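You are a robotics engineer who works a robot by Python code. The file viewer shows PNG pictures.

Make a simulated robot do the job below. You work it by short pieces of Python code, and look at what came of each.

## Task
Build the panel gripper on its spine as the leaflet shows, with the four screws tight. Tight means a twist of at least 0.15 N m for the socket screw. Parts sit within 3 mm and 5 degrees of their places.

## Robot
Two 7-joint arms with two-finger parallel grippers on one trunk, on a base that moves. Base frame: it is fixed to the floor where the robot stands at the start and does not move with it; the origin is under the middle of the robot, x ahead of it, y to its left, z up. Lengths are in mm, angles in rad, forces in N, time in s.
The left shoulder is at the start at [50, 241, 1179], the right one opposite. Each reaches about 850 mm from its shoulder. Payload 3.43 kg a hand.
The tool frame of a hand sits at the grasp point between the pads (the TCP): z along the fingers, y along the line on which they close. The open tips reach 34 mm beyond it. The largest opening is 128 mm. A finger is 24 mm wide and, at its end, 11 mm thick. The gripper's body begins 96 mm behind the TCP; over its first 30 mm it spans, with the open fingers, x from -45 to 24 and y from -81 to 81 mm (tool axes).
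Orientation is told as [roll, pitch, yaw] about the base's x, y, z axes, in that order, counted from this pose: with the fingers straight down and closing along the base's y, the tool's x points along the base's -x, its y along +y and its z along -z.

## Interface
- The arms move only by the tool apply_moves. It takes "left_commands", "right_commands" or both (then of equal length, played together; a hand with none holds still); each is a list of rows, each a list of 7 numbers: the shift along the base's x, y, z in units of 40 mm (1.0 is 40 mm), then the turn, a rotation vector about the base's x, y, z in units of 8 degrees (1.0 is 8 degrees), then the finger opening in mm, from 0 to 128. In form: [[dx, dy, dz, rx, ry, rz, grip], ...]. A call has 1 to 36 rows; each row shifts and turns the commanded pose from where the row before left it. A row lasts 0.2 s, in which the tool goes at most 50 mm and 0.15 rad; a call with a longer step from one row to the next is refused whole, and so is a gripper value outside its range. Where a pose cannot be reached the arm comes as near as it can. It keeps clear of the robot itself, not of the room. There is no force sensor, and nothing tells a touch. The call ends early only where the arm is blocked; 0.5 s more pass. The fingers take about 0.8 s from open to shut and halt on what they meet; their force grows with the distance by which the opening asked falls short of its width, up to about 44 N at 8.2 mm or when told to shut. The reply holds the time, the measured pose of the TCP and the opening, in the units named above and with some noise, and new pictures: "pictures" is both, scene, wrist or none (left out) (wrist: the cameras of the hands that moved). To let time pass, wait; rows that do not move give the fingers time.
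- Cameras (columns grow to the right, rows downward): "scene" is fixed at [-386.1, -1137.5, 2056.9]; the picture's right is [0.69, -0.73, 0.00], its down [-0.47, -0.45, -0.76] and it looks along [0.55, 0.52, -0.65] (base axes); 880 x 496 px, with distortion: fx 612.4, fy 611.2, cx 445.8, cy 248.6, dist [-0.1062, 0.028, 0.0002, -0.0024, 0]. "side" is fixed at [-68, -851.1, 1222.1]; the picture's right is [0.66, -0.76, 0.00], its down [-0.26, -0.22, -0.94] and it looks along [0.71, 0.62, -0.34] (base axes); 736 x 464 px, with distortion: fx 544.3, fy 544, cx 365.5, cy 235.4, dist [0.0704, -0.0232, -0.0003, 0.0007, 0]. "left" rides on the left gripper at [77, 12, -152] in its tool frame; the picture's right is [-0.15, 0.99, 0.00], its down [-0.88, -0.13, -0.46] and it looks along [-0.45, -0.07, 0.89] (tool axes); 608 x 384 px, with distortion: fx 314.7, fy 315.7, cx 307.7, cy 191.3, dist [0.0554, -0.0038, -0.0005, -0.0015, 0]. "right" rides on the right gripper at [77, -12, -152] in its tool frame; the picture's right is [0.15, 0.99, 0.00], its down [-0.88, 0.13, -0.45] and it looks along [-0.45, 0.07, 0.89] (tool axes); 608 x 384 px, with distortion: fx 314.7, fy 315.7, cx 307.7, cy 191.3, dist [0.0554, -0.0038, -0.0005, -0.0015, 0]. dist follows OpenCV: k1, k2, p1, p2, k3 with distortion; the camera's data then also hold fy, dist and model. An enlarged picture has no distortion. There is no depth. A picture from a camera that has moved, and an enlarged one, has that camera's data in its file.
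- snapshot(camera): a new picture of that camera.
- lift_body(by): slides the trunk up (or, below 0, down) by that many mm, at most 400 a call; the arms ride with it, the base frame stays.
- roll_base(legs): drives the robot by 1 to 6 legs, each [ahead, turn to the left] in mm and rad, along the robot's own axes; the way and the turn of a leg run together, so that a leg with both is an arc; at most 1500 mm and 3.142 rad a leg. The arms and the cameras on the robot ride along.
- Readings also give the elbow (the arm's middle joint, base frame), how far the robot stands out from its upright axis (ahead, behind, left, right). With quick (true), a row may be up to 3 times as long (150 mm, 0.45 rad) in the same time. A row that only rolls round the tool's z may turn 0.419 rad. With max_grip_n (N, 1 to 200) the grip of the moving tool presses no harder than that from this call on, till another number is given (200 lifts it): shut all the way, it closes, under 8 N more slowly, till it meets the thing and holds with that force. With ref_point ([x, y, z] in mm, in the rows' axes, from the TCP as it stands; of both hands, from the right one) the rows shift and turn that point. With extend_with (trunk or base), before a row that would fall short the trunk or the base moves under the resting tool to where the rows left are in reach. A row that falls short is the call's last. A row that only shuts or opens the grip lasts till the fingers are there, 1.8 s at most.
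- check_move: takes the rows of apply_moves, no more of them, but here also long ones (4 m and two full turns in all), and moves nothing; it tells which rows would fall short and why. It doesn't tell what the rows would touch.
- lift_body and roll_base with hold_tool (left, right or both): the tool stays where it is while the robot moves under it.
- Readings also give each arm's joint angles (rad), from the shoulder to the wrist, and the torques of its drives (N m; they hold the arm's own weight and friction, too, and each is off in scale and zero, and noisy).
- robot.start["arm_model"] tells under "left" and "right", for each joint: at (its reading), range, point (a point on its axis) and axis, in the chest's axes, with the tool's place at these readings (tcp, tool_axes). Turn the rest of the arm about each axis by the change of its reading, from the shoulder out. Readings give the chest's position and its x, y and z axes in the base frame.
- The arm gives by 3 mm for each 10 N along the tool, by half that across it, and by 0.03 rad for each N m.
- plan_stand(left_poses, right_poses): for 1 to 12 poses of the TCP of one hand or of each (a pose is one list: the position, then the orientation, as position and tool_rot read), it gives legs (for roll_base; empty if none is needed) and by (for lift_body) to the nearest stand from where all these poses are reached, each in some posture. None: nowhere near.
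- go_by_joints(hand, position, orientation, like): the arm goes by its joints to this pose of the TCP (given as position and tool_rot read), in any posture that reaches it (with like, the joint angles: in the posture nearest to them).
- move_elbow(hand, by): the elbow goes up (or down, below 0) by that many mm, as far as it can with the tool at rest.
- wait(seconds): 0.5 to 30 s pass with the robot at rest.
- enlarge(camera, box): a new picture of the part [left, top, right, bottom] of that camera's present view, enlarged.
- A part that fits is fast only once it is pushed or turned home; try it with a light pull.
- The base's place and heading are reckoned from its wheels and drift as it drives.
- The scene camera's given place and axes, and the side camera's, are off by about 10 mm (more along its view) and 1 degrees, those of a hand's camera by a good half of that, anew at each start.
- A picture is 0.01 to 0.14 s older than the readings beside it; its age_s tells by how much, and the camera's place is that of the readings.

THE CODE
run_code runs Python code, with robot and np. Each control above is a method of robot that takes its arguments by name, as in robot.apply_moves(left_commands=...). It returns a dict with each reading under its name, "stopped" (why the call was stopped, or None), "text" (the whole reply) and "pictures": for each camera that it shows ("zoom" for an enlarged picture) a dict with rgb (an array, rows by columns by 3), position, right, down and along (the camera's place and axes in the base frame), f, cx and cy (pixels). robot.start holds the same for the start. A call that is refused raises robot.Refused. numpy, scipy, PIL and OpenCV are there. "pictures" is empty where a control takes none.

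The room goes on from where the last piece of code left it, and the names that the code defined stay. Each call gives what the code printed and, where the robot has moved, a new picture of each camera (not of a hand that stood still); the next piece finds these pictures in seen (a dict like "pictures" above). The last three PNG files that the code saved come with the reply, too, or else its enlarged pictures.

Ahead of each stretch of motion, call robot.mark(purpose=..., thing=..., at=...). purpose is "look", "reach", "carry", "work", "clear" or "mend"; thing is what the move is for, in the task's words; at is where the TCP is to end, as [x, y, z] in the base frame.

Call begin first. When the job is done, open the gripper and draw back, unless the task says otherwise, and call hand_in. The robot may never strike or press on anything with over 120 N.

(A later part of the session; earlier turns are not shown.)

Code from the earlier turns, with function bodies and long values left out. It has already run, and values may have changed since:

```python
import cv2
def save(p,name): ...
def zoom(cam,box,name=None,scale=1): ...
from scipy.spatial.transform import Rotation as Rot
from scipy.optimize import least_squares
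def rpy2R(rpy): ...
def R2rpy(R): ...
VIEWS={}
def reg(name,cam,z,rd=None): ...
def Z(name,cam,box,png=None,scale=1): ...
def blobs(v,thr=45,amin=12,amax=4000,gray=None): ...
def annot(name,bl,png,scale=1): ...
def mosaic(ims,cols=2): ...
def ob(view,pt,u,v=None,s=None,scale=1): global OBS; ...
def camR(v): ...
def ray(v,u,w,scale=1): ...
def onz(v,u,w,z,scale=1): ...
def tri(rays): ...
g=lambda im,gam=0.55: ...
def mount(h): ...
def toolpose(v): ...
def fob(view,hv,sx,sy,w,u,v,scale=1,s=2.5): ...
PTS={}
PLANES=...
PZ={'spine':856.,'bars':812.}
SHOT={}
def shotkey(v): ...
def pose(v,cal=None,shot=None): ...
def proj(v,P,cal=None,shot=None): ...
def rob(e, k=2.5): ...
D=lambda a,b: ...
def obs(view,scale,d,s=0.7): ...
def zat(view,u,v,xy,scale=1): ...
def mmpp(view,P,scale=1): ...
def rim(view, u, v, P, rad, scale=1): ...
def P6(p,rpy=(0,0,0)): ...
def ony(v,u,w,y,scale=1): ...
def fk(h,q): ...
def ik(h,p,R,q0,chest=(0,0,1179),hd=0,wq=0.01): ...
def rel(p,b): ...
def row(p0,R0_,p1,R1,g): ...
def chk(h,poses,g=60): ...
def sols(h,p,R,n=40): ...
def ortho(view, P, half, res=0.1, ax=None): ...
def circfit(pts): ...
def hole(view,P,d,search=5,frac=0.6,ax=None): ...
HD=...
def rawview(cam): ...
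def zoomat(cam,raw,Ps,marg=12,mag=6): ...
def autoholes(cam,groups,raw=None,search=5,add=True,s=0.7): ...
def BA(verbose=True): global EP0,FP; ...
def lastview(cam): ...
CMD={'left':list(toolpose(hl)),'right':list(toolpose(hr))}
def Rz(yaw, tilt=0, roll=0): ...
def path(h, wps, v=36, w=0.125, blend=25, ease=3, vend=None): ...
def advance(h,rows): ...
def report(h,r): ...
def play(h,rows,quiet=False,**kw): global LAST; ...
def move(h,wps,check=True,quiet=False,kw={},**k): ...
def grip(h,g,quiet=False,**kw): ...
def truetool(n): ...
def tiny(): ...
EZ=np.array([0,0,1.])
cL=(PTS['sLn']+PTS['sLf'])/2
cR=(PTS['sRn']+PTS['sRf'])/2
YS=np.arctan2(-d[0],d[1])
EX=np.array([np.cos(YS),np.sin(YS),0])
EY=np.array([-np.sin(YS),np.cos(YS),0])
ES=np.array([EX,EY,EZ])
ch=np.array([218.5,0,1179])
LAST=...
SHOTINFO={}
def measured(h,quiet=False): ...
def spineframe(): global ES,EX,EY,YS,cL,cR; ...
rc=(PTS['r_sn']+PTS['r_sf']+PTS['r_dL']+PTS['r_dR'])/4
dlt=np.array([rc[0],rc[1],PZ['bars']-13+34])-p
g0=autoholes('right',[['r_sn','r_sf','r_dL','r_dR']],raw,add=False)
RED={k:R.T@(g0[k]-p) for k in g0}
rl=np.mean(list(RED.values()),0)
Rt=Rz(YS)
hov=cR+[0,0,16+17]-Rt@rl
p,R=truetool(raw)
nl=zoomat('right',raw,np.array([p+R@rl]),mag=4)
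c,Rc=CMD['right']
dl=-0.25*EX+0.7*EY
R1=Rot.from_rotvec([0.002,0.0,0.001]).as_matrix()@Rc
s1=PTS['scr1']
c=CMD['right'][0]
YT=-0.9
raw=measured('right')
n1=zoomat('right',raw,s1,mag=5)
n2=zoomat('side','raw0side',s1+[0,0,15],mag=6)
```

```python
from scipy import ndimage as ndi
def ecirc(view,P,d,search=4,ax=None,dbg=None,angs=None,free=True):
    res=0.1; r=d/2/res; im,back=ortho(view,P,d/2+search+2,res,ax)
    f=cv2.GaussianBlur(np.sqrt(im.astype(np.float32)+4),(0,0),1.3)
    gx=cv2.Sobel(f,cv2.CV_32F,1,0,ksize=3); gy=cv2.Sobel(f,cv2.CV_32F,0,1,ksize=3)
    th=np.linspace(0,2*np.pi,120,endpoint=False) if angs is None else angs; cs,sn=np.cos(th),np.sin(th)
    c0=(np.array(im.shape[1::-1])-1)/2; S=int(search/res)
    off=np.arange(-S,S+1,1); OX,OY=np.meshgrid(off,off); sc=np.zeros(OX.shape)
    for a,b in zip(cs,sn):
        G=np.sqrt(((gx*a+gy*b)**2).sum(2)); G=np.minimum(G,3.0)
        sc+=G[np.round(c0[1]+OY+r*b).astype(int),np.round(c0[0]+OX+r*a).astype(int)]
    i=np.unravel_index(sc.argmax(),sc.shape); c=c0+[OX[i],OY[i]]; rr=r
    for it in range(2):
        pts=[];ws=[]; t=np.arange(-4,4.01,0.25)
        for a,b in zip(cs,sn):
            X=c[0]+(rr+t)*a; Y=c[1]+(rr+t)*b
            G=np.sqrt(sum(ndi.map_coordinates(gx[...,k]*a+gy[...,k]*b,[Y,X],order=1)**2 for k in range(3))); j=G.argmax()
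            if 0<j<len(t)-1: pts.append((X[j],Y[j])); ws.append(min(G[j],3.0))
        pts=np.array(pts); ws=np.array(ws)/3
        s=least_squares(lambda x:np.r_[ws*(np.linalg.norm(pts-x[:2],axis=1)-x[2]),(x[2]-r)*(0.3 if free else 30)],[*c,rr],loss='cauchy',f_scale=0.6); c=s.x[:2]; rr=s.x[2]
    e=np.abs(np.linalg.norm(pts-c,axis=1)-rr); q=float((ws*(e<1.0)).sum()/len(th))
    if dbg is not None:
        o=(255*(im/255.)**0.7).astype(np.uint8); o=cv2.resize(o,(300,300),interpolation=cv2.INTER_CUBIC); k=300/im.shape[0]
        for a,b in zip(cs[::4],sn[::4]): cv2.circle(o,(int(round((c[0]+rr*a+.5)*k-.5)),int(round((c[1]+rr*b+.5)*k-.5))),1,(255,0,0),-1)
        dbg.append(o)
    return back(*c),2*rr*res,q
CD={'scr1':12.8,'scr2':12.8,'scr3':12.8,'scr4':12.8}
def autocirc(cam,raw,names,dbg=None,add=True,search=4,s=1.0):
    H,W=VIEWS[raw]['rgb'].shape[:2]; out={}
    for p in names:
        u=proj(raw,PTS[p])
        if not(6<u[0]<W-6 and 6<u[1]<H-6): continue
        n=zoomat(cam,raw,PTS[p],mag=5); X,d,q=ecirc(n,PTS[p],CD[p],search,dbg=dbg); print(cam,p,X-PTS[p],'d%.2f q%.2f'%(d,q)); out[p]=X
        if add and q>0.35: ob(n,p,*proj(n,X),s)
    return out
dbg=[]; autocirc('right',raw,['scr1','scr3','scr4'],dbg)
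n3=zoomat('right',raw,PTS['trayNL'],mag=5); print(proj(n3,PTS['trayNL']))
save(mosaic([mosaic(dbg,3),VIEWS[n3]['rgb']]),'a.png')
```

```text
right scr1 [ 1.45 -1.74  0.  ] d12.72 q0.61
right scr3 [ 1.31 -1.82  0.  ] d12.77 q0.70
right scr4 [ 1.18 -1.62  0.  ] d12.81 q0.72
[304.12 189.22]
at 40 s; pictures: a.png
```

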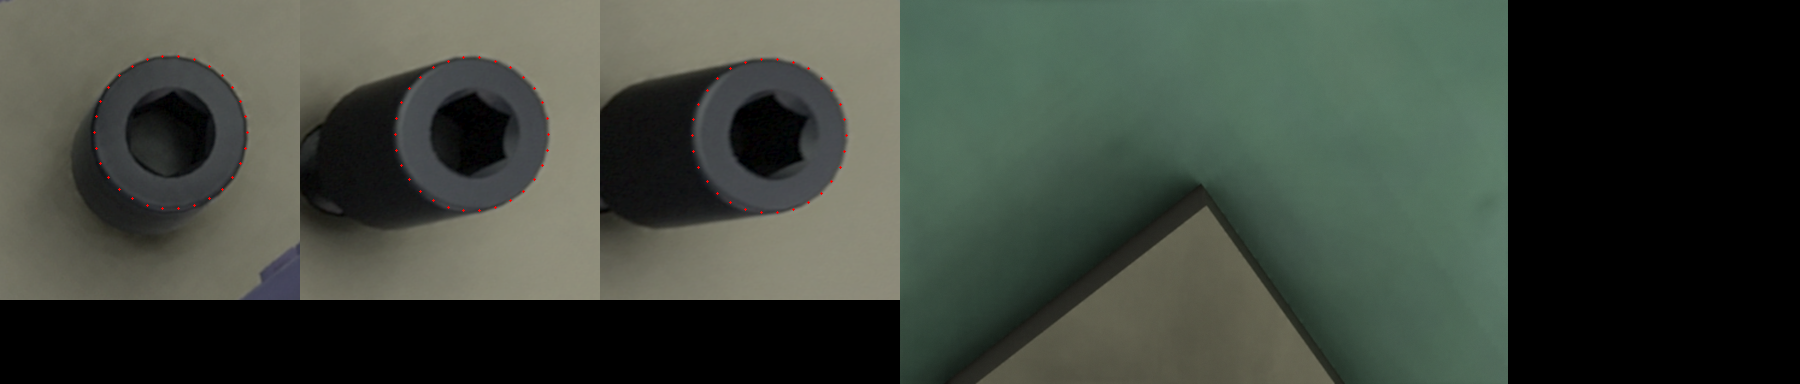

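```python
ob(n3,'trayNL',307,205,1.0)
sd=BA(); spineframe(); p,R=truetool(raw); print('tool',p,1000*R2rpy(R),'screw in tool',R.T@(PTS['scr1']-p))
w=LAST['right_width']
for sx in(1,-1): print(proj(n2,p+R@np.array([sx*12,-(w/2+10),34]))+[736,0])
print(proj(n2,PTS['scr1']-[0,0,4])+[736,0])
print(D('pinL','pinR'),D('B_near','B_far'),D('r_near','r_far'),D('sLn','sRn'),D('scr1','scr4'))
```

```text
cost 50.0 n 609 FP [11.77  0.74 34.02] EP0 [-2.4   0.63  0.57] {'spine': 875.9, 'bars': 827.81, 'scr': 829.6, 'tray': 816.01, 'cups': 833.74, 'valve': 850.55, 'top': 891.7}
scene [-4.18  4.02 -5.84] [ 0.71 -0.47 -0.28] sd [3.01 3.09 3.13] [0.1  0.1  0.08]
side [-5.18 -2.82 -4.63] [0.56 0.15 0.  ] sd [1.3  1.05 1.69] [0.06 0.07 0.05]
left [ -3.35   3.12 -12.57] [-0.79 -0.3  -0.27] sd [0.33 0.5  0.78] [0.11 0.08 0.07]
right [-1.87 -1.93 13.17] [ 0.26  0.16 -0.81] sd [0.31 0.46 0.74] [0.1  0.08 0.06]
tool [ 456.79 -468.02  879.25] [  -2.69    4.56 -898.94] screw in tool [ 0.47 -0.43 49.63]
[1054.47  279.81]
[1163.86  282.63]
[1100.97  302.66]
348.22 260.07 189.85 260.2 180.29
at 40 s; pictures: none, as the robot has not moved
```

```python
def goto_true(h,p,R,pt,Rt,via=0.5,v=10,g=None,gain=0.7,**k):
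    # shift the commanded pose by the difference between the true pose (p,R) and the wanted one
    c,Rc=CMD[h]; dl=np.array(pt)-p; rv=Rot.from_matrix(Rt@R.T).as_rotvec(); R1=Rot.from_rotvec(rv*gain).as_matrix()@Rc
    wps=[(c+[dl[0],dl[1],dl[2]*via],R1,g),(c+dl,R1,g)] if via else [(c+dl,R1,g)]
    return move(h,wps,v=v,blend=min(8,abs(dl[2])*0.3),**k)
Rt=Rz(YT)
goto_true('right',p,R,PTS['scr1']+[0,0,25.7],Rt,g=24)
raw=measured('right'); dbg=[]; autocirc('right',raw,['scr1','scr3','scr4'],dbg,search=3)
sd=BA(False); p,R=truetool(raw); print('tool',p,1000*R2rpy(R),'screw in tool',R.T@(PTS['scr1']-p))
n1=zoomat('right',raw,s1,mag=5); n2=zoomat('side','raw0side',s1+[0,0,15],mag=6)
for sx in(1,-1): print(proj(n2,p+R@np.array([sx*12,-(24/2+11),34]))+[736,0])
save(mosaic([VIEWS[n1]['rgb'],VIEWS[n2]['rgb']]),'a.png')
```

```text
right t 40.9 pos [ 454.9 -466.   853.7] err [ 0.11  0.97 -0.37] roterr [-3.21  1.13  2.74] w 24.5 q [ 1.54  1.94 -1.89  2.23 -1.78  1.29 -1.92] tau [0.71, 0.01, 4.67, 0.95, 0.0, 0.04, 0.0] 
right cam-pose [ 457.61 -465.89  854.19] err [2.82 1.08 0.12] [-3.5   1.14  0.58]
right scr1 [2.38 0.94 0.  ] d12.58 q0.65
right scr3 [2.25 1.54 0.  ] d12.73 q0.72
right scr4 [ 2.61 -0.85  0.  ] d12.70 q0.03
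tool [ 455.81 -466.48  854.6 ] [  -2.69   -5.43 -900.13] screw in tool [-1.25 -0.03 25.05]
[1050.05  376.11]
[1158.25  378.2 ]
at 41 s; pictures: scene, right, side, a.png
```

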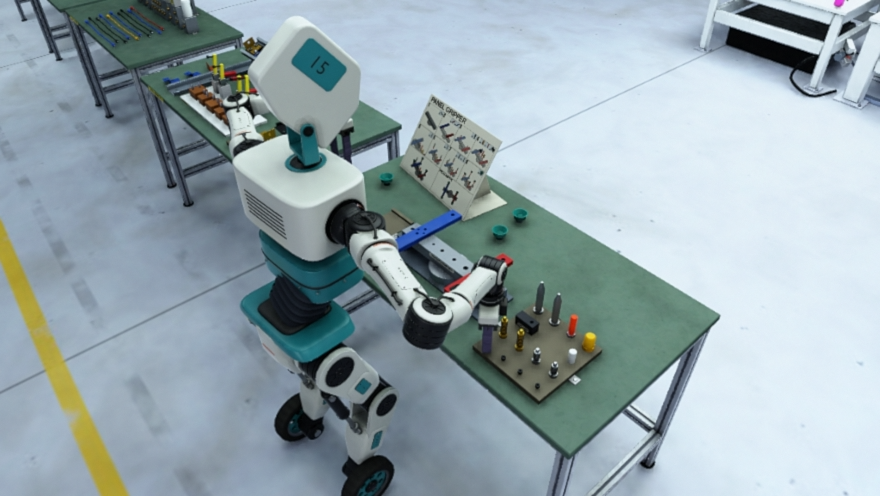

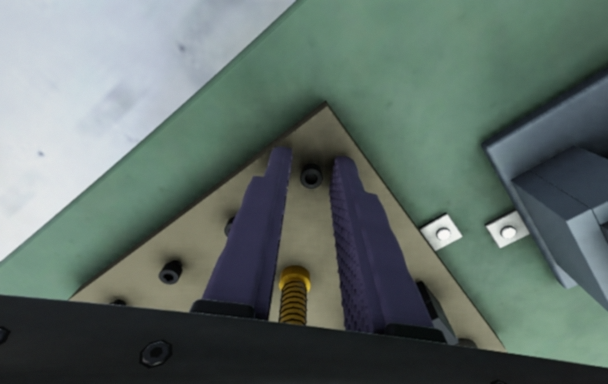

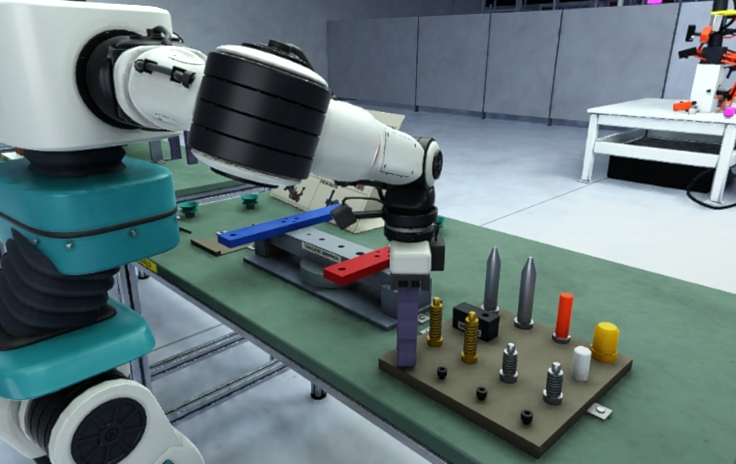

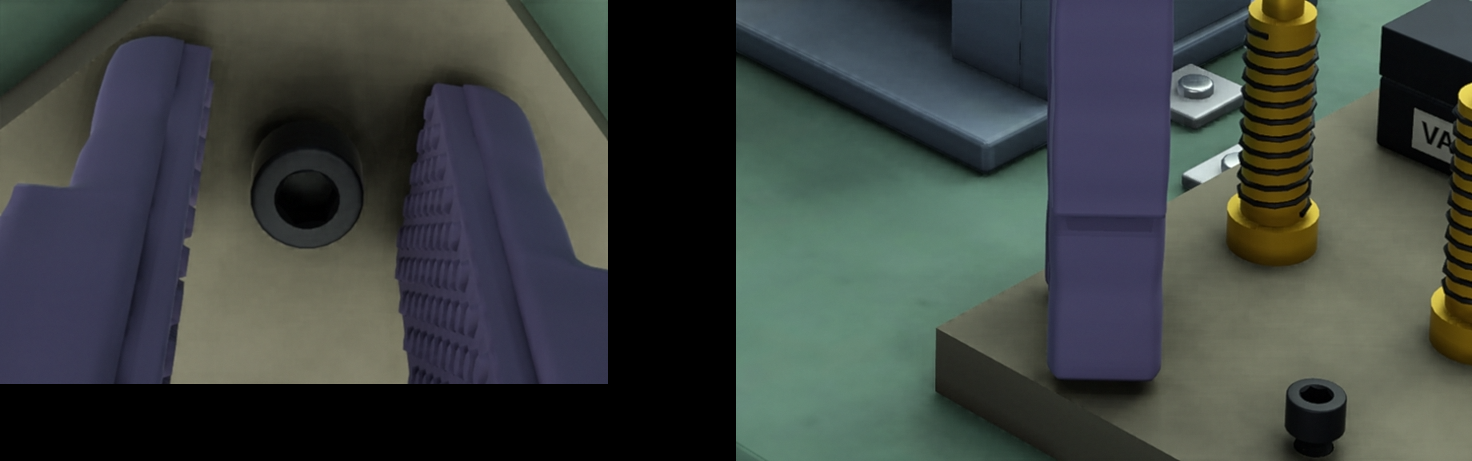

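```python
c,Rc=CMD['right']; dl=R@np.array([-1.25,0,0]); dl[2]=0.2
R1=Rot.from_rotvec(0.5*Rot.from_matrix(Rt@R.T).as_rotvec()).as_matrix()@Rc
play('right',[row(c,Rc,c+dl,R1,24),[0,0,0,0,0,0,24],[0,0,0,0,0,0,0]])
raw=measured('right'); dbg=[]; o=autocirc('right',raw,['scr1','scr3'],dbg,search=3,add=False)
p,R=toolpose(raw); print('scr1 in tool',R.T@(o['scr1']-p))
n1=zoomat('right',raw,s1,mag=5); n2=zoomat('side','raw0side',s1+[0,0,15],mag=6)
save(mosaic([VIEWS[n1]['rgb'],VIEWS[n2]['rgb']]),'a.png')
```

```text
right t 42.0 pos [ 457.1 -468.4  855.3] err [ 1.53 -0.45  1.03] roterr [-4.93 -1.07  2.68] w 11.6 q [ 1.54  1.94 -1.88  2.23 -1.78  1.3  -1.93] tau [0.56, 0.48, 4.63, 0.85, 0.06, 0.06, -0.01] 
right cam-pose [ 456.75 -467.62  854.85] err [1.18 0.33 0.58] [-6.15  0.99  2.61]
right scr1 [-0.25  0.43  0.  ] d12.44 q0.45
right scr3 [-0.23  0.58  0.  ] d12.72 q0.69
scr1 in tool [ 0.7  -0.02 25.29]
at 42 s; pictures: scene, right, side, a.png
```

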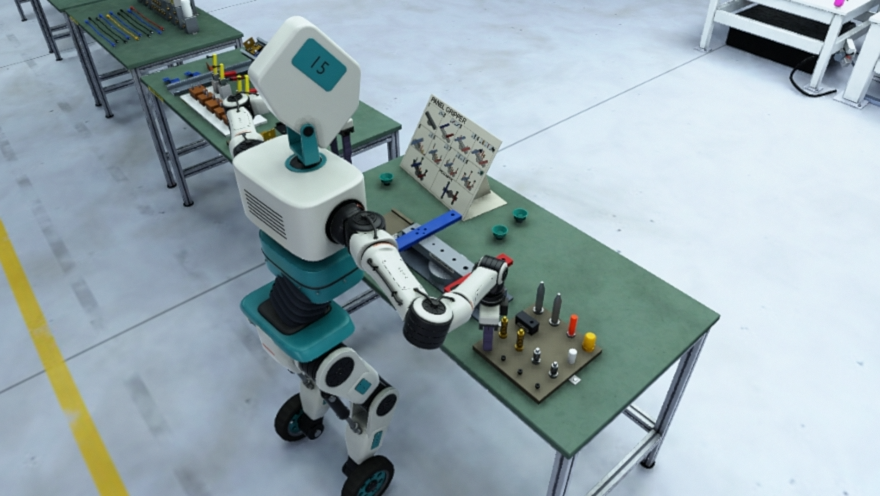

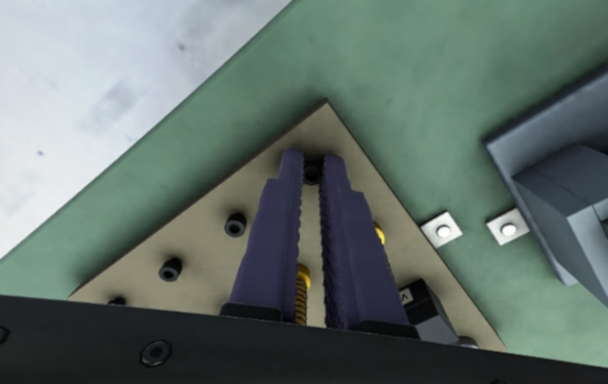

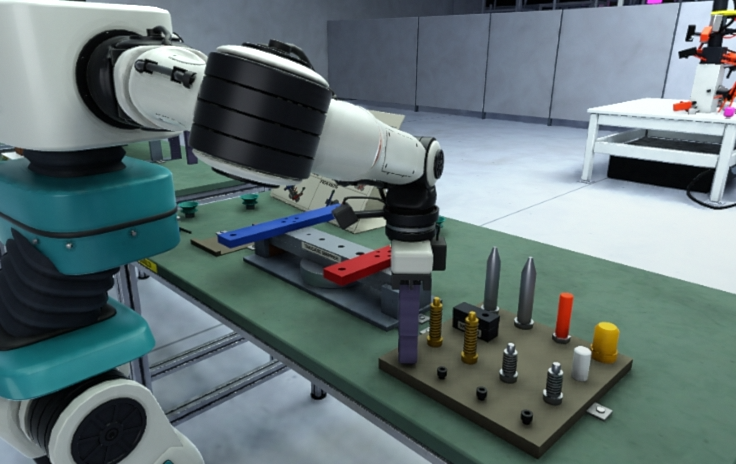

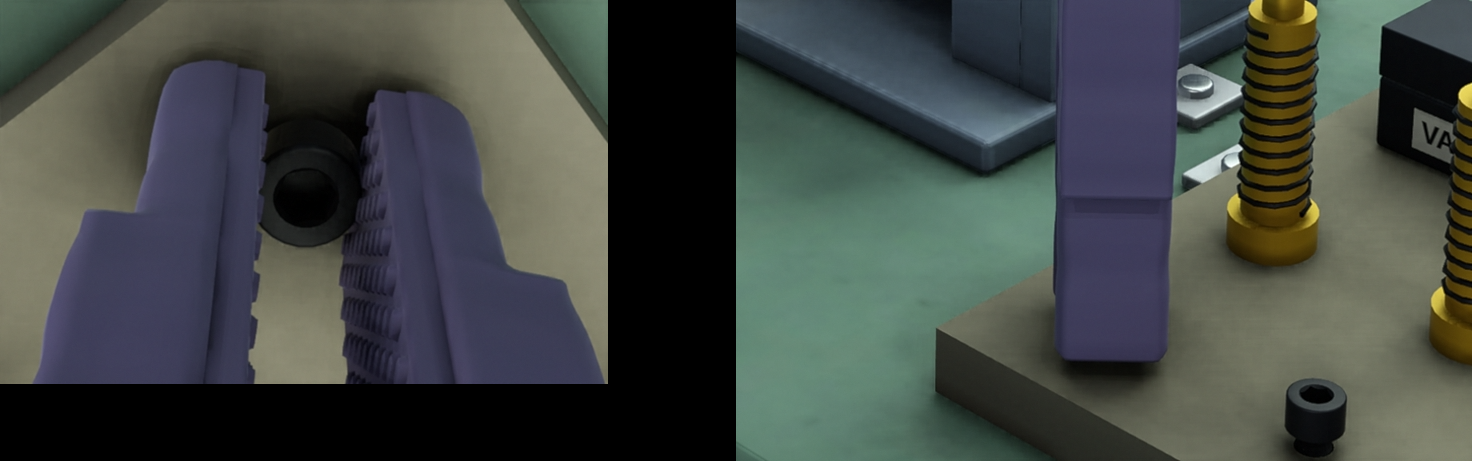

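```python
SCR=np.array([0.7,0,25.3])
def yaw_for_j7(h,p,j7):
    q=np.array(LAST[h+'_joint angles']); q0=np.array([1.55,1.0,-1.6,2.1,-1.6,1.55,-1.0]); q1,e=ik(h,p,Rz(-1.2),q0,ch,0); return -1.2+(q1[6]-j7),q1
tg=PTS['sRn'].copy(); tg[2]=PZ['top']
yw,q1=yaw_for_j7('right',tg+[0,0,45],-2.8); print(yw,q1)
Rt=Rz(yw); hov=tg+[0,0,8+21+8]-Rt@SCR
robot.mark(purpose='carry',thing='screw',at=[float(hov[0]),float(hov[1]),float(hov[2]-22)])
c=CMD['right'][0]
move('right',[(c+[0,0,24],None,0,9),([c[0],c[1],975],None,0,26),([hov[0],hov[1],975],Rt,0,30),(hov,Rt,0,14)],blend=[4,45,18],w=0.14)
raw=measured('right'); _=autoholes('right',[['R_sn'],['R_sf'],['R_near'],['R_far'],['pinR'],['hyel'],['hred'],['vh']],raw,search=4)
sd=BA(False); spineframe(); p,R=truetool(raw); print('tool',p,1000*R2rpy(R),'head',ES@(p+R@SCR-PTS['R_sn']))
n1=zoomat('right',raw,p+R@(SCR+[0,0,15]),mag=5); n2=zoomat('side','raw0side',tg+[0,0,20],mag=6)
save(cv2.resize(mosaic([VIEWS[n1]['rgb'],VIEWS[n2]['rgb']]),None,fx=1.3,fy=1.3,interpolation=cv2.INTER_CUBIC),'a.png')
```

```text
0.5484447225031726 [ 1.57  1.29 -1.59  2.18 -1.58  1.55 -1.05]
right t 46.5 pos [ 578.8 -310.7  953.4] err [-0.68  1.5  -0.62] roterr [ 2.75 -0.67 -2.44] w 11.6 q [ 1.59  1.28 -1.57  2.18 -1.55  1.59 -2.8 ] tau [7.84, -0.02, 5.13, -0.11, -0.01, 0.0, -0.01] 
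right cam-pose [ 578.94 -310.23  954.18] err [-0.54  1.97  0.16] [ 2.41  0.64 -1.06]
right R_sn -
right R_sf -
right R_near [-1.24  0.48  0.  ] d12.64 e0.05
right R_far [-0.5   1.05  0.  ] d12.54 e0.05
right pinR [-1.35  0.79  0.  ] d12.17 e0.03
right hyel -
right hred -
right vh [-1.32  0.92  0.  ] d12.15 e0.04
tool [ 580.01 -310.79  954.27] [  1.11  -0.7  546.92] head [ 0.22  1.02 37.14]
at 47 s; pictures: scene, right, side, a.png
```

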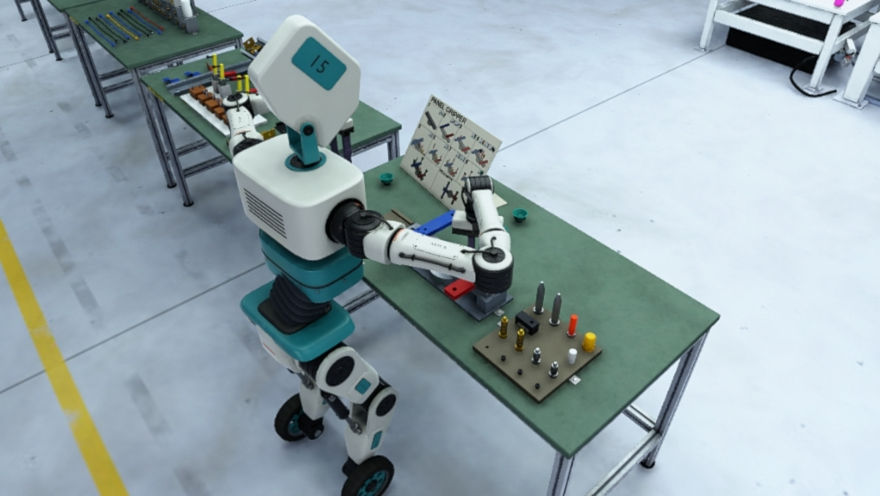

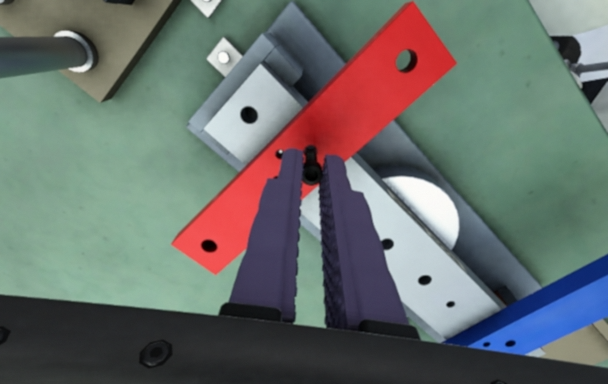

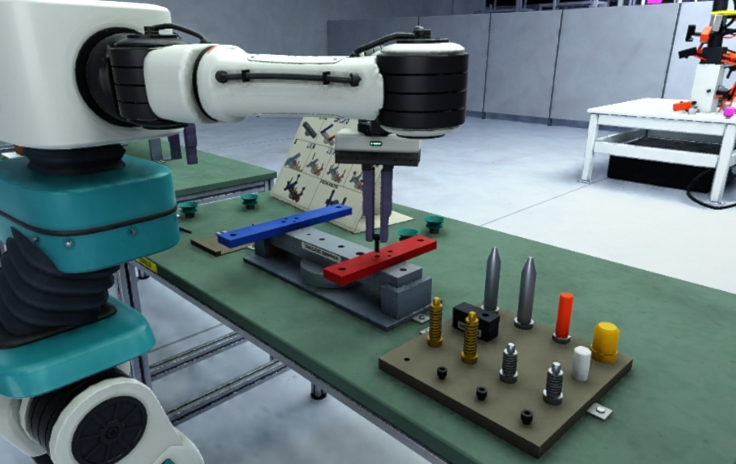

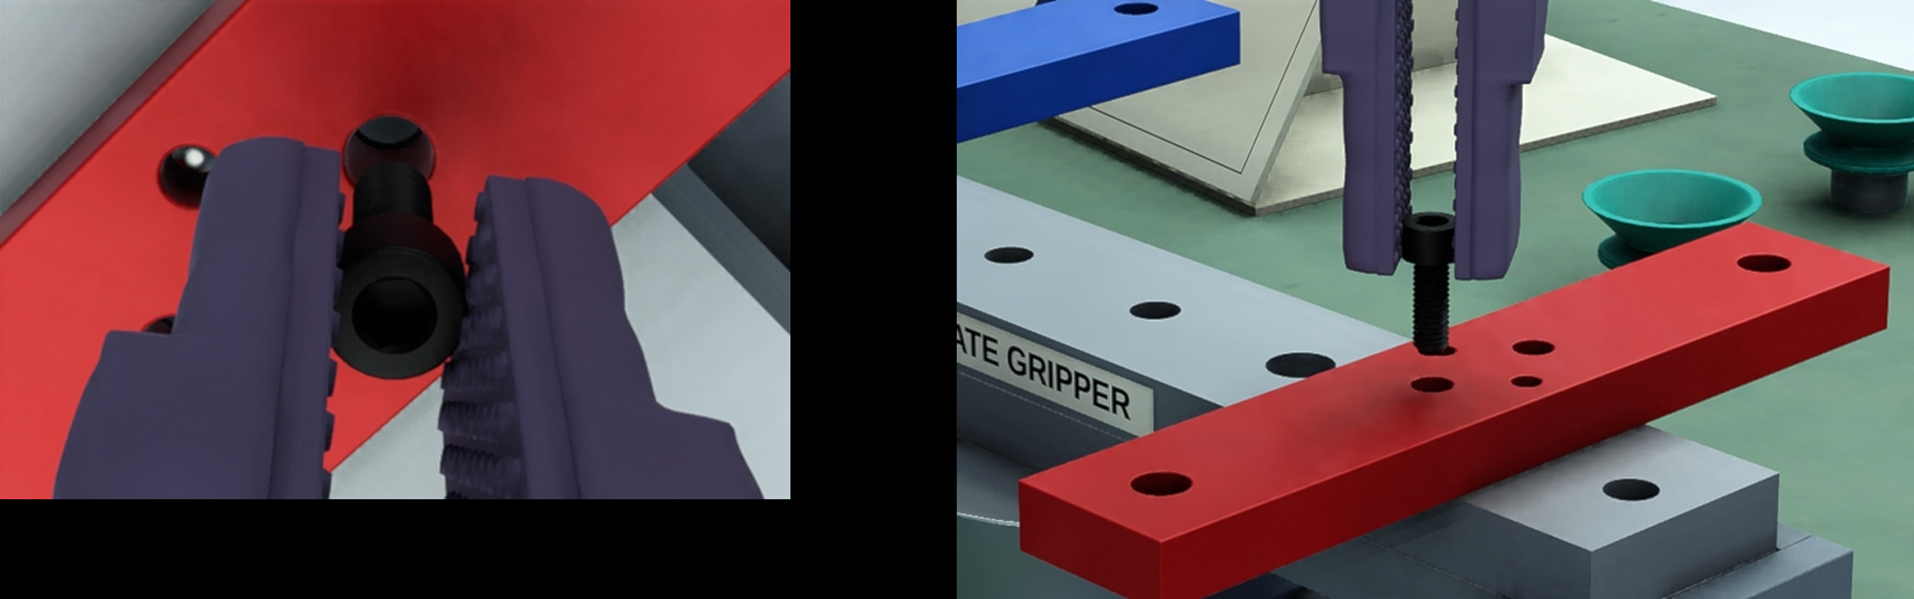

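```python
def overlay(view,circles,k=3,crop=None,gam=0.6):
    im=VIEWS[view]['rgb']; im=(255*(im/255.)**gam).astype(np.uint8); im=cv2.resize(im,None,fx=k,fy=k,interpolation=cv2.INTER_CUBIC); allp=[]
    for cc in circles:
        P,d=cc[:2]; col=cc[2] if len(cc)>2 else (255,255,0); th=np.linspace(0,2*np.pi,28,endpoint=False)
        uv=(proj(view,np.array(P)+d/2*np.stack([np.cos(th),np.sin(th),0*th],1))+0.5)*k-0.5; allp.append(uv)
        for u in uv: cv2.circle(im,(int(round(u[0])),int(round(u[1]))),1,col,-1)
    if crop:
        a=np.vstack(allp); c=(a.min(0)+a.max(0))/2; x0=int(np.clip(c[0]-crop[0]/2,0,im.shape[1]-crop[0])); y0=int(np.clip(c[1]-crop[1]/2,0,im.shape[0]-crop[1])); im=im[y0:y0+crop[1],x0:x0+crop[0]]
    return im
Ph=p+R@SCR; dbg=[]
X,d,q=ecirc(n1,Ph,12.8,2,dbg=dbg); print(ES@(X-PTS['R_sn']),d,q)
Xs,e=tri([ray(n1,*proj(n1,X)),ray(n2,1430-957,221,1.3)]); print('tri',ES@(Xs-PTS['R_sn']),e,'in tool',R.T@(Xs-p))
print('tip',zat(n2,1430.5-957,350,Xs,1.3))
b=hole(n2,PTS['R_sn'],9,3,0.5); print(b[0]-PTS['R_sn'], ES@(PTS['R_sn']-PTS['sRn']))
cs_=[(Xs,12.8),(Xs-[0,0,8],12.8),(Xs-[0,0,30],7.2,(0,255,0)),(PTS['R_sn'],9.3,(0,255,255))]
save(mosaic([overlay(n1,cs_,2,(500,620)),overlay(n2,cs_,4,(500,620))]),'a.png')
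```

```text
[ 0.23  0.76 37.14] 12.821910547598286 0.5130969307870709
tri [ 0.04  0.89 37.27] [0.23, 0.23] in tool [ 0.93  0.01 25.17]
tip (np.float64(899.49), 0.11)
[-0.27 -0.08  0.  ] [ 0.43  0.4  15.79]
at 47 s; pictures: a.png
```

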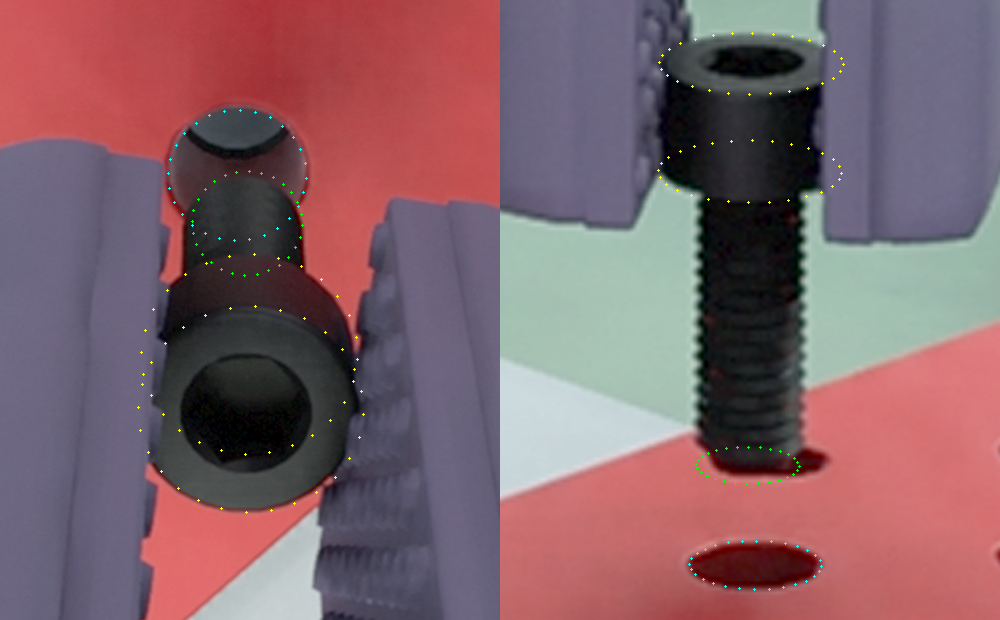

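```python
SCR=np.array([0.85,0,25.2])
def headz(tg,raw=None,show=True):
    # head top of the screw at hole tg, from the hand camera and the side camera
    pass
c,Rc=CMD['right']; dl=-0.15*EX-0.75*EY
move('right',[(c+dl+[0,0,-3],Rc,0,3),(c+dl+[0,0,-25.5],Rc,0,4)],blend=1.5,ease=1)
raw=measured('right'); _=autoholes('right',[['R_near'],['R_far'],['pinR'],['hyel'],['hred'],['vh']],raw,search=4)
sd=BA(False); spineframe(); p,R=truetool(raw); print('tool',p,1000*R2rpy(R),'head',ES@(p+R@SCR-PTS['R_sn']))
n1=zoomat('right',raw,p+R@(SCR+[0,0,5]),mag=5); n2=zoomat('side','raw0side',tg+[0,0,10],mag=6)
Xs=p+R@SCR; cs_=[(Xs,12.8),(Xs-[0,0,8],12.8),(PTS['R_sn'],9.3,(0,255,255))]
save(mosaic([overlay(n1,cs_,2,(500,500)),overlay(n2,cs_,4,(500,500))]),'a.png')
```

```text
right t 48.4 pos [ 579.2 -312.1  929.9] err [-0.07  0.84  1.38] roterr [ 3.6  -0.15 -2.44] w 11.6 q [ 1.54  1.29 -1.59  2.17 -1.6   1.53 -2.8 ] tau [7.06, 0.79, 4.84, -1.14, -0.45, -0.07, -0.09] 
right cam-pose [ 578.71 -311.95  930.8 ] err [-0.56  0.99  2.28] [ 3.34  1.17 -1.94]
right R_near [-0.72  0.11  0.  ] d12.67 e0.05
right R_far [-0.75  0.18  0.  ] d12.54 e0.04
right pinR [-0.47  0.11  0.  ] d12.18 e0.04
right hyel -
right hred -
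right vh [-0.73  0.54  0.  ] d12.19 e0.03
tool [ 579.26 -312.01  930.56] [  2.23  -1.61 545.37] head [-0.52 -0.36 13.51]
at 48 s; pictures: scene, right, side, a.png
```

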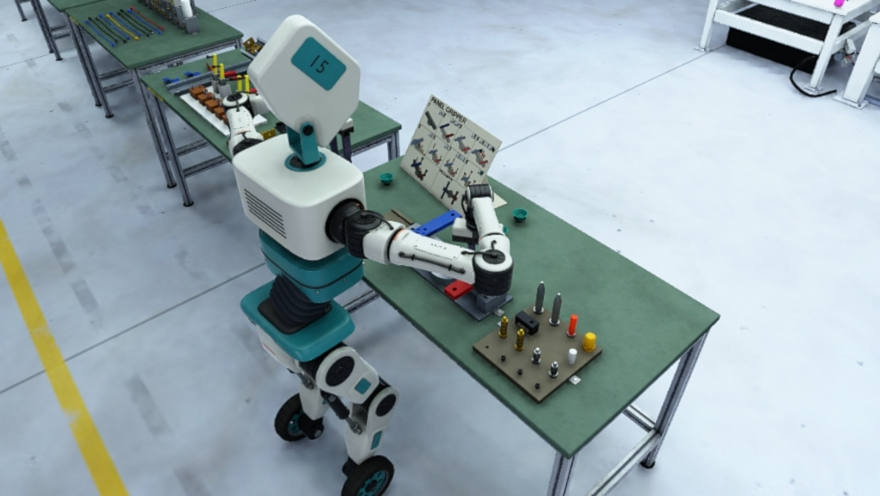

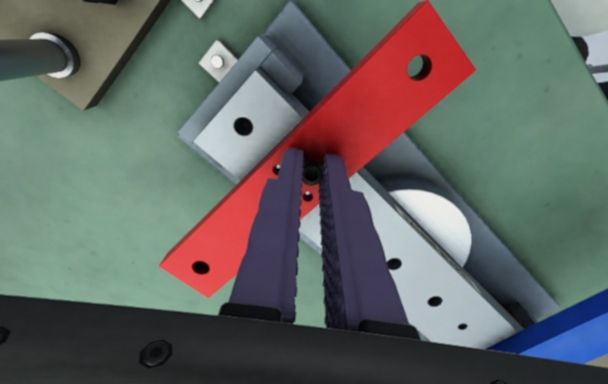

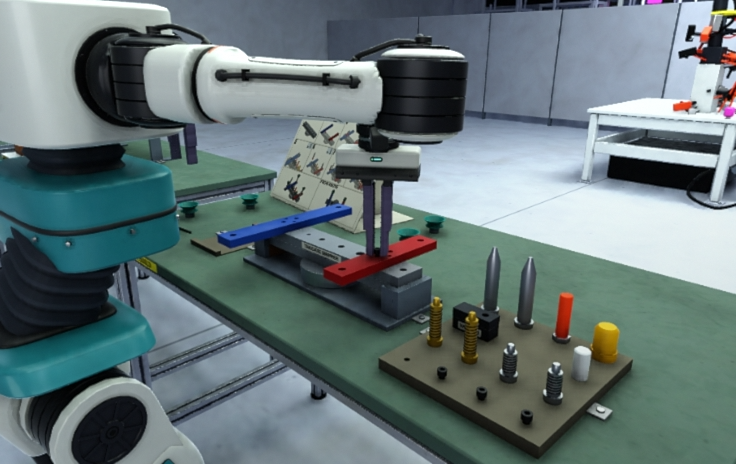

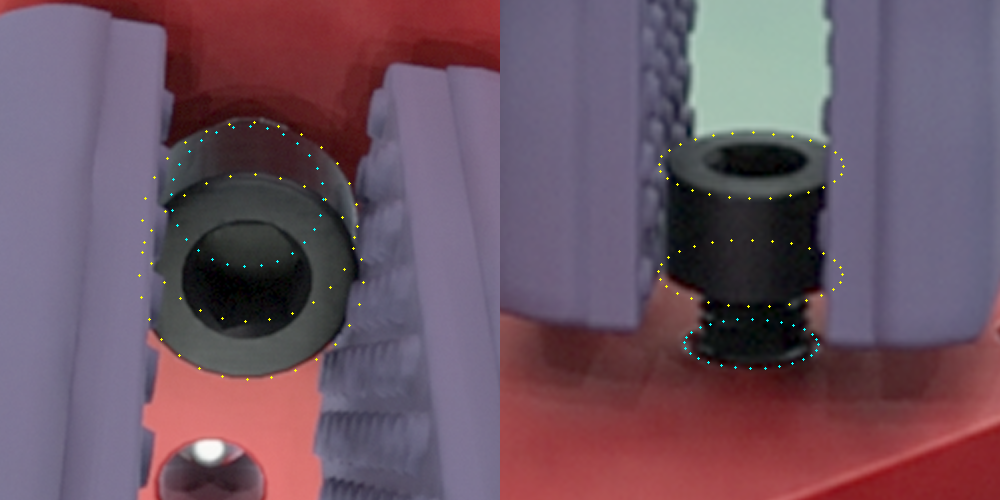

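```python
def helix(h,ang,step,ecc=(0,0),pitch=1.25,g=0,dz=0,ease=2):
    # ang>0: clockwise seen from above (about the tool's z), round the point ecc of the tool
    p,R=CMD[h]; e=np.array([ecc[0],ecc[1],0.]); ax=p+R@e; z=R[:,2].copy(); R0_=R
    k=int(np.ceil(abs(ang)/step+ease)); w=np.array([min(1,(i+1)/(ease+1),(k-i)/(ease+1)) for i in range(k)]); a=np.cumsum(w)/w.sum()*ang
    rows=[]
    for ai in a:
        R1=Rot.from_rotvec(z*ai).as_matrix()@R0_; p1=ax-R1@e+z*(pitch*ai/(2*np.pi)+dz*ai/ang)
        rows.append([float(x) for x in row(p,R,p1,R1,g)]); p,R=p1,R1
    return rows
robot.mark(purpose='work',thing='screw',at=[float(x) for x in CMD['right'][0]+[0,0,-4]])
c,Rc=CMD['right']
pre=[[float(x) for x in row(c,Rc,c+[0.1,0,-1.0],Rc,0)]]
save0=[CMD['right'][0].copy(),CMD['right'][1].copy()]; advance('right',pre)
rows=helix('right',5.6,0.3,(0.85,0)); CMD['right']=save0
print(robot.check_move(right_commands=pre+rows)['text'])
try: play('right',pre+rows)
except robot.Refused as ex:
    print('refused',ex)
```

```text
every row is in reach
right t 53.2 pos [ 579.4 -311.8  929.4] err [0.47 0.78 2.99] roterr [-2.16  2.89 -1.63] w 11.5 q [ 1.53  1.28 -1.58  2.17 -1.61  1.54  2.8 ] tau [5.98, -0.21, 4.21, -0.69, -0.6, -0.75, -0.01]
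at 53 s; pictures: scene, right, side
```

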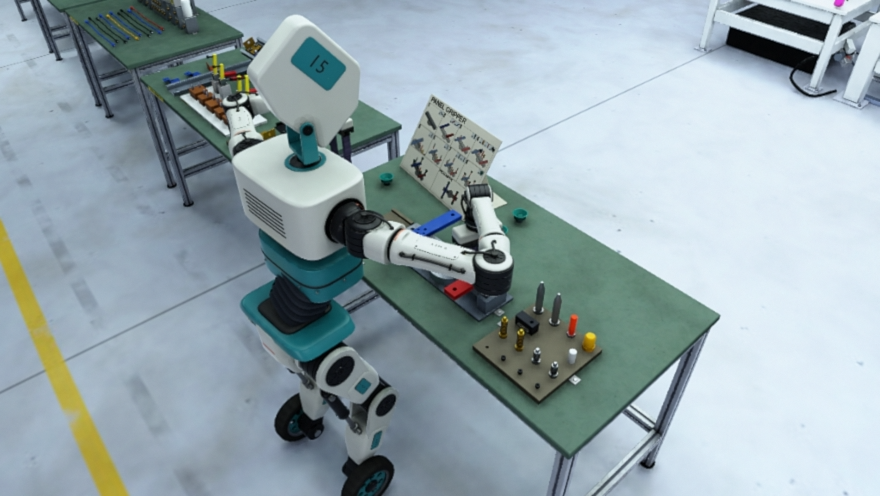

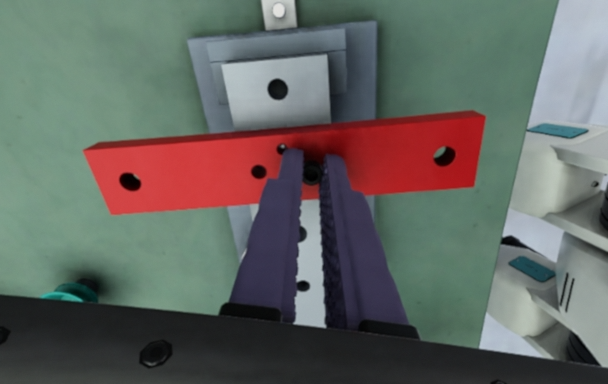

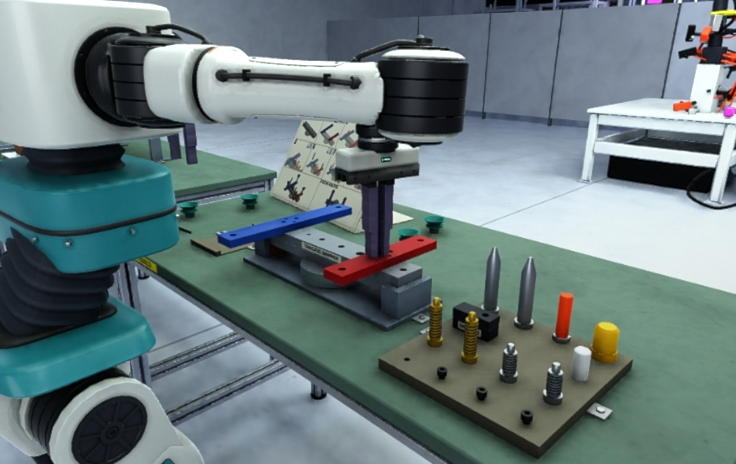

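```python
raw=measured('right'); _=autoholes('right',[['R_near'],['R_far'],['pinR'],['R_sf']],raw,search=4)
sd=BA(); spineframe(); p,R=truetool(raw); print('tool',p,1000*R2rpy(R),'head',ES@(p+R@SCR-PTS['R_sn']))
n1=zoomat('right',raw,p+R@(SCR+[0,0,5]),mag=5); n2=zoomat('side','raw0side',tg+[0,0,10],mag=6)
X,d,q=ecirc(n1,p+R@SCR,12.8,2); print(R.T@(X-p),d,q)
Xs=p+R@SCR; cs_=[(Xs,12.8),(Xs-[0,0,8],12.8),(PTS['R_sn'],9.3,(0,255,255))]
save(mosaic([overlay(n1,cs_,2,(500,500)),overlay(n2,cs_,4,(500,500))]),'a.png')
```

```text
right cam-pose [ 578.12 -312.49  929.69] err [-0.8   0.08  3.28] [-3.56  2.93 -0.3 ]
right R_near -
right R_far [-0.72 -1.53  0.  ] d12.55 e0.22
right pinR [-0.86 -0.95  0.  ] d12.21 e0.04
right R_sf [ 0.05 -0.74  0.  ] d9.57 e0.04
cost 58.1 n 661 FP [11.77  0.74 34.01] EP0 [-2.26  0.54  0.64] {'spine': 876.04, 'bars': 827.98, 'scr': 829.68, 'tray': 816.14, 'cups': 833.97, 'valve': 850.71, 'top': 891.76}
scene [-3.56  4.66 -4.29] [ 0.74 -0.49 -0.29] sd [2.86 2.94 2.73] [0.09 0.09 0.08]
side [-4.91 -2.66 -3.76] [ 0.58  0.13 -0.01] sd [1.14 0.95 1.42] [0.05 0.07 0.05]
left [ -3.38   3.1  -12.57] [-0.8  -0.29 -0.27] sd [0.33 0.49 0.76] [0.11 0.08 0.06]
right [-1.87 -1.96 13.16] [ 0.25  0.16 -0.84] sd [0.3  0.43 0.71] [0.09 0.07 0.06]
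tool [ 578.62 -311.7   929.73] [   0.79    3.89 1234.83] head [-0.8  -0.57 12.78]
[ 0.9  -0.28 25.2 ] 12.783188109614171 0.5436585894734612
at 53 s; pictures: a.png
```

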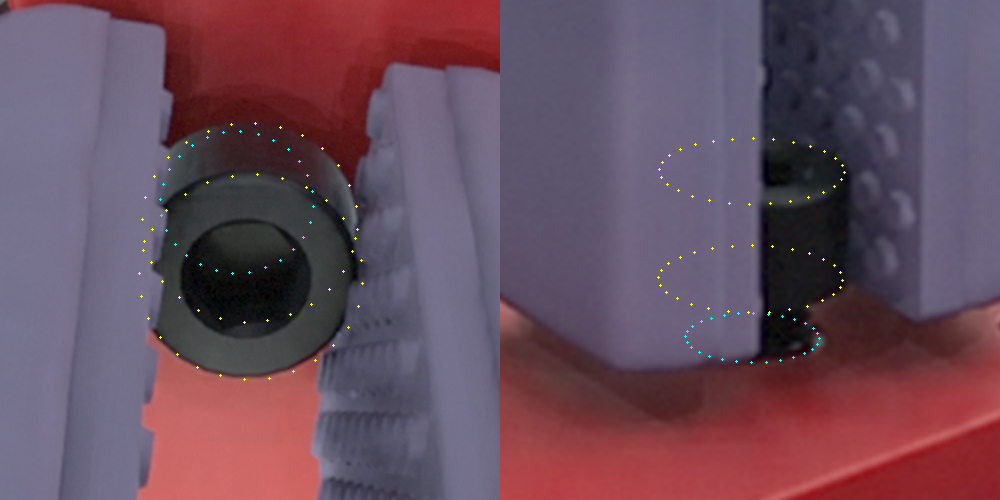

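```python
def localize(cam,raw,holes=(),circs=(),search=3,verbose=False,keep=False):
    # pose of one hand picture from known holes/circles; the map stays fixed
    H,W=VIEWS[raw]['rgb'].shape[:2]; L=[]; key=shotkey(VIEWS[raw])
    for p in list(holes)+list(circs):
        u=proj(raw,PTS[p])
        if not(10<u[0]<W-10 and 10<u[1]<H-70): continue
        n=zoomat(cam,raw,PTS[p],mag=4.5)
        if p in holes:
            h=hole(n,PTS[p],HD[p],search)
            if h is None or h[2]>0.12:
                X,d,q=ecirc(n,PTS[p],HD[p]+0.15,search)
                if q<0.7 or abs(d-HD[p])>0.7: continue
            else: X=h[0]
        else:
            X,d,q=ecirc(n,PTS[p],CD[p],search)
            if q<0.45 or abs(d-CD[p])>0.6: continue
        L.append((n,p,proj(n,X)))
        if keep: ob(n,p,*proj(n,X),0.8)
    si=SHOTINFO.get(key); v=VIEWS[raw]; p0,Rr=toolpose(v); C0=np.array(v['position'])
    def f(x):
        r=[rob((proj(n,PTS[p],None,{key:x})-uv)/1.0) for n,p,uv in L]; Dm=Rot.from_rotvec(x[3:]).as_matrix(); pt=C0+x[:3]+Dm@(p0-C0)
        r+=[(pt-p0)/1.1,x[3:]/0.002]
        if si: r+=[(pt-si['pos'])/0.9,Rot.from_matrix(Dm@Rr@si['R'].T).as_rotvec()/0.002]
        return np.concatenate(r)
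    s=least_squares(f,np.zeros(6),x_scale=[1,1,1,.002,.002,.002]); SHOT[key]=s.x
    p,R=truetool(raw)
    if verbose: print('  loc',[l[1] for l in L],'cost %.1f'%s.cost,'tool',p,'tilt',1000*R2rpy(R)[:2],'true-cmd',p-CMD[cam][0])
    return p,R
SPH=['R_near','R_far','B_near','B_far','pinR','pinL','hyel','hred','vh','vk']
def head_meas(raw,axis,zg,n2=None):
    # head top: hand ray by circle fit, height by the side camera's view of the dark socket
    P=np.array([axis[0],axis[1],zg]); n1=zoomat('right',raw,P,mag=5); X,d,q=ecirc(n1,P,12.8,2.5)
    n2=zoomat('side','raw0side',P,mag=6); Xs,ds,qs=ecirc(n2,P,12.8,3,free=False)
    T,e=tri([ray(n1,*proj(n1,X)),ray(n2,*proj(n2,Xs))])
    return T,e,q,qs,n1,n2
def unwind(h,ang,pc,g=20,lift=0):
    c,Rc=CMD[h]; rows=[[0,0,float(lift)/40,0,0,0,0]] if lift else []
    rows.append([0,0,0,0,0,0,g]); sv=[c.copy(),Rc.copy()]; advance(h,rows); c1=CMD[h][0].copy()
    hr=helix(h,-ang,0.41,pitch=0,g=g,ease=1); CMD[h]=sv
    dl=(np.array(pc)-c1)/40
    for i in range(6):
        for j in range(3): hr[i][j]+=float(dl[j]/6)
    return play(h,rows+hr)
AX=np.array([578.35,-312.5]); ZT=PZ['top']
FREE=np.array([0.5,1.0,0.2])  # true minus commanded, hanging free
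unwind('right',5.6,np.r_[AX,ZT+4.6+34]-FREE,lift=1.5)
raw=measured('right',True); p,R=localize('right',raw,SPH,verbose=True)
T,e,q,qs,n1,n2=head_meas(raw,AX,ZT+12.7); print('head',T,T[2]-ZT,e,q,qs,'in tool',R.T@(T-p))
cs_=[(T,12.8),(T-[0,0,8],12.8)]
save(mosaic([overlay(n1,cs_,2,(500,400)),overlay(n2,cs_,4,(500,400))]),'a.png')
```

```text
right t 57.3 pos [ 578.9 -312.9  928.4] err [ 1.05  0.6  -1.76] roterr [ 1.9  -1.18  5.56] w 19.4 q [ 1.53  1.29 -1.58  2.17 -1.61  1.54 -2.81] tau [7.88, 0.73, 5.26, -0.07, 0.09, 0.14, -0.02] 
  loc ['R_near', 'R_far', 'pinR', 'vh'] cost 8.8 tool [ 578.93 -313.62  930.14] tilt [ 0.94 -0.51] true-cmd [ 1.08 -0.12 -0.02]
head [ 578.47 -312.92  904.49] 12.733270963344694 [0.04, 0.04] 0.8666666666666667 0.5333333333333333 in tool [ 0.04  0.81 25.65]
at 57 s; pictures: scene, right, side, a.png
```

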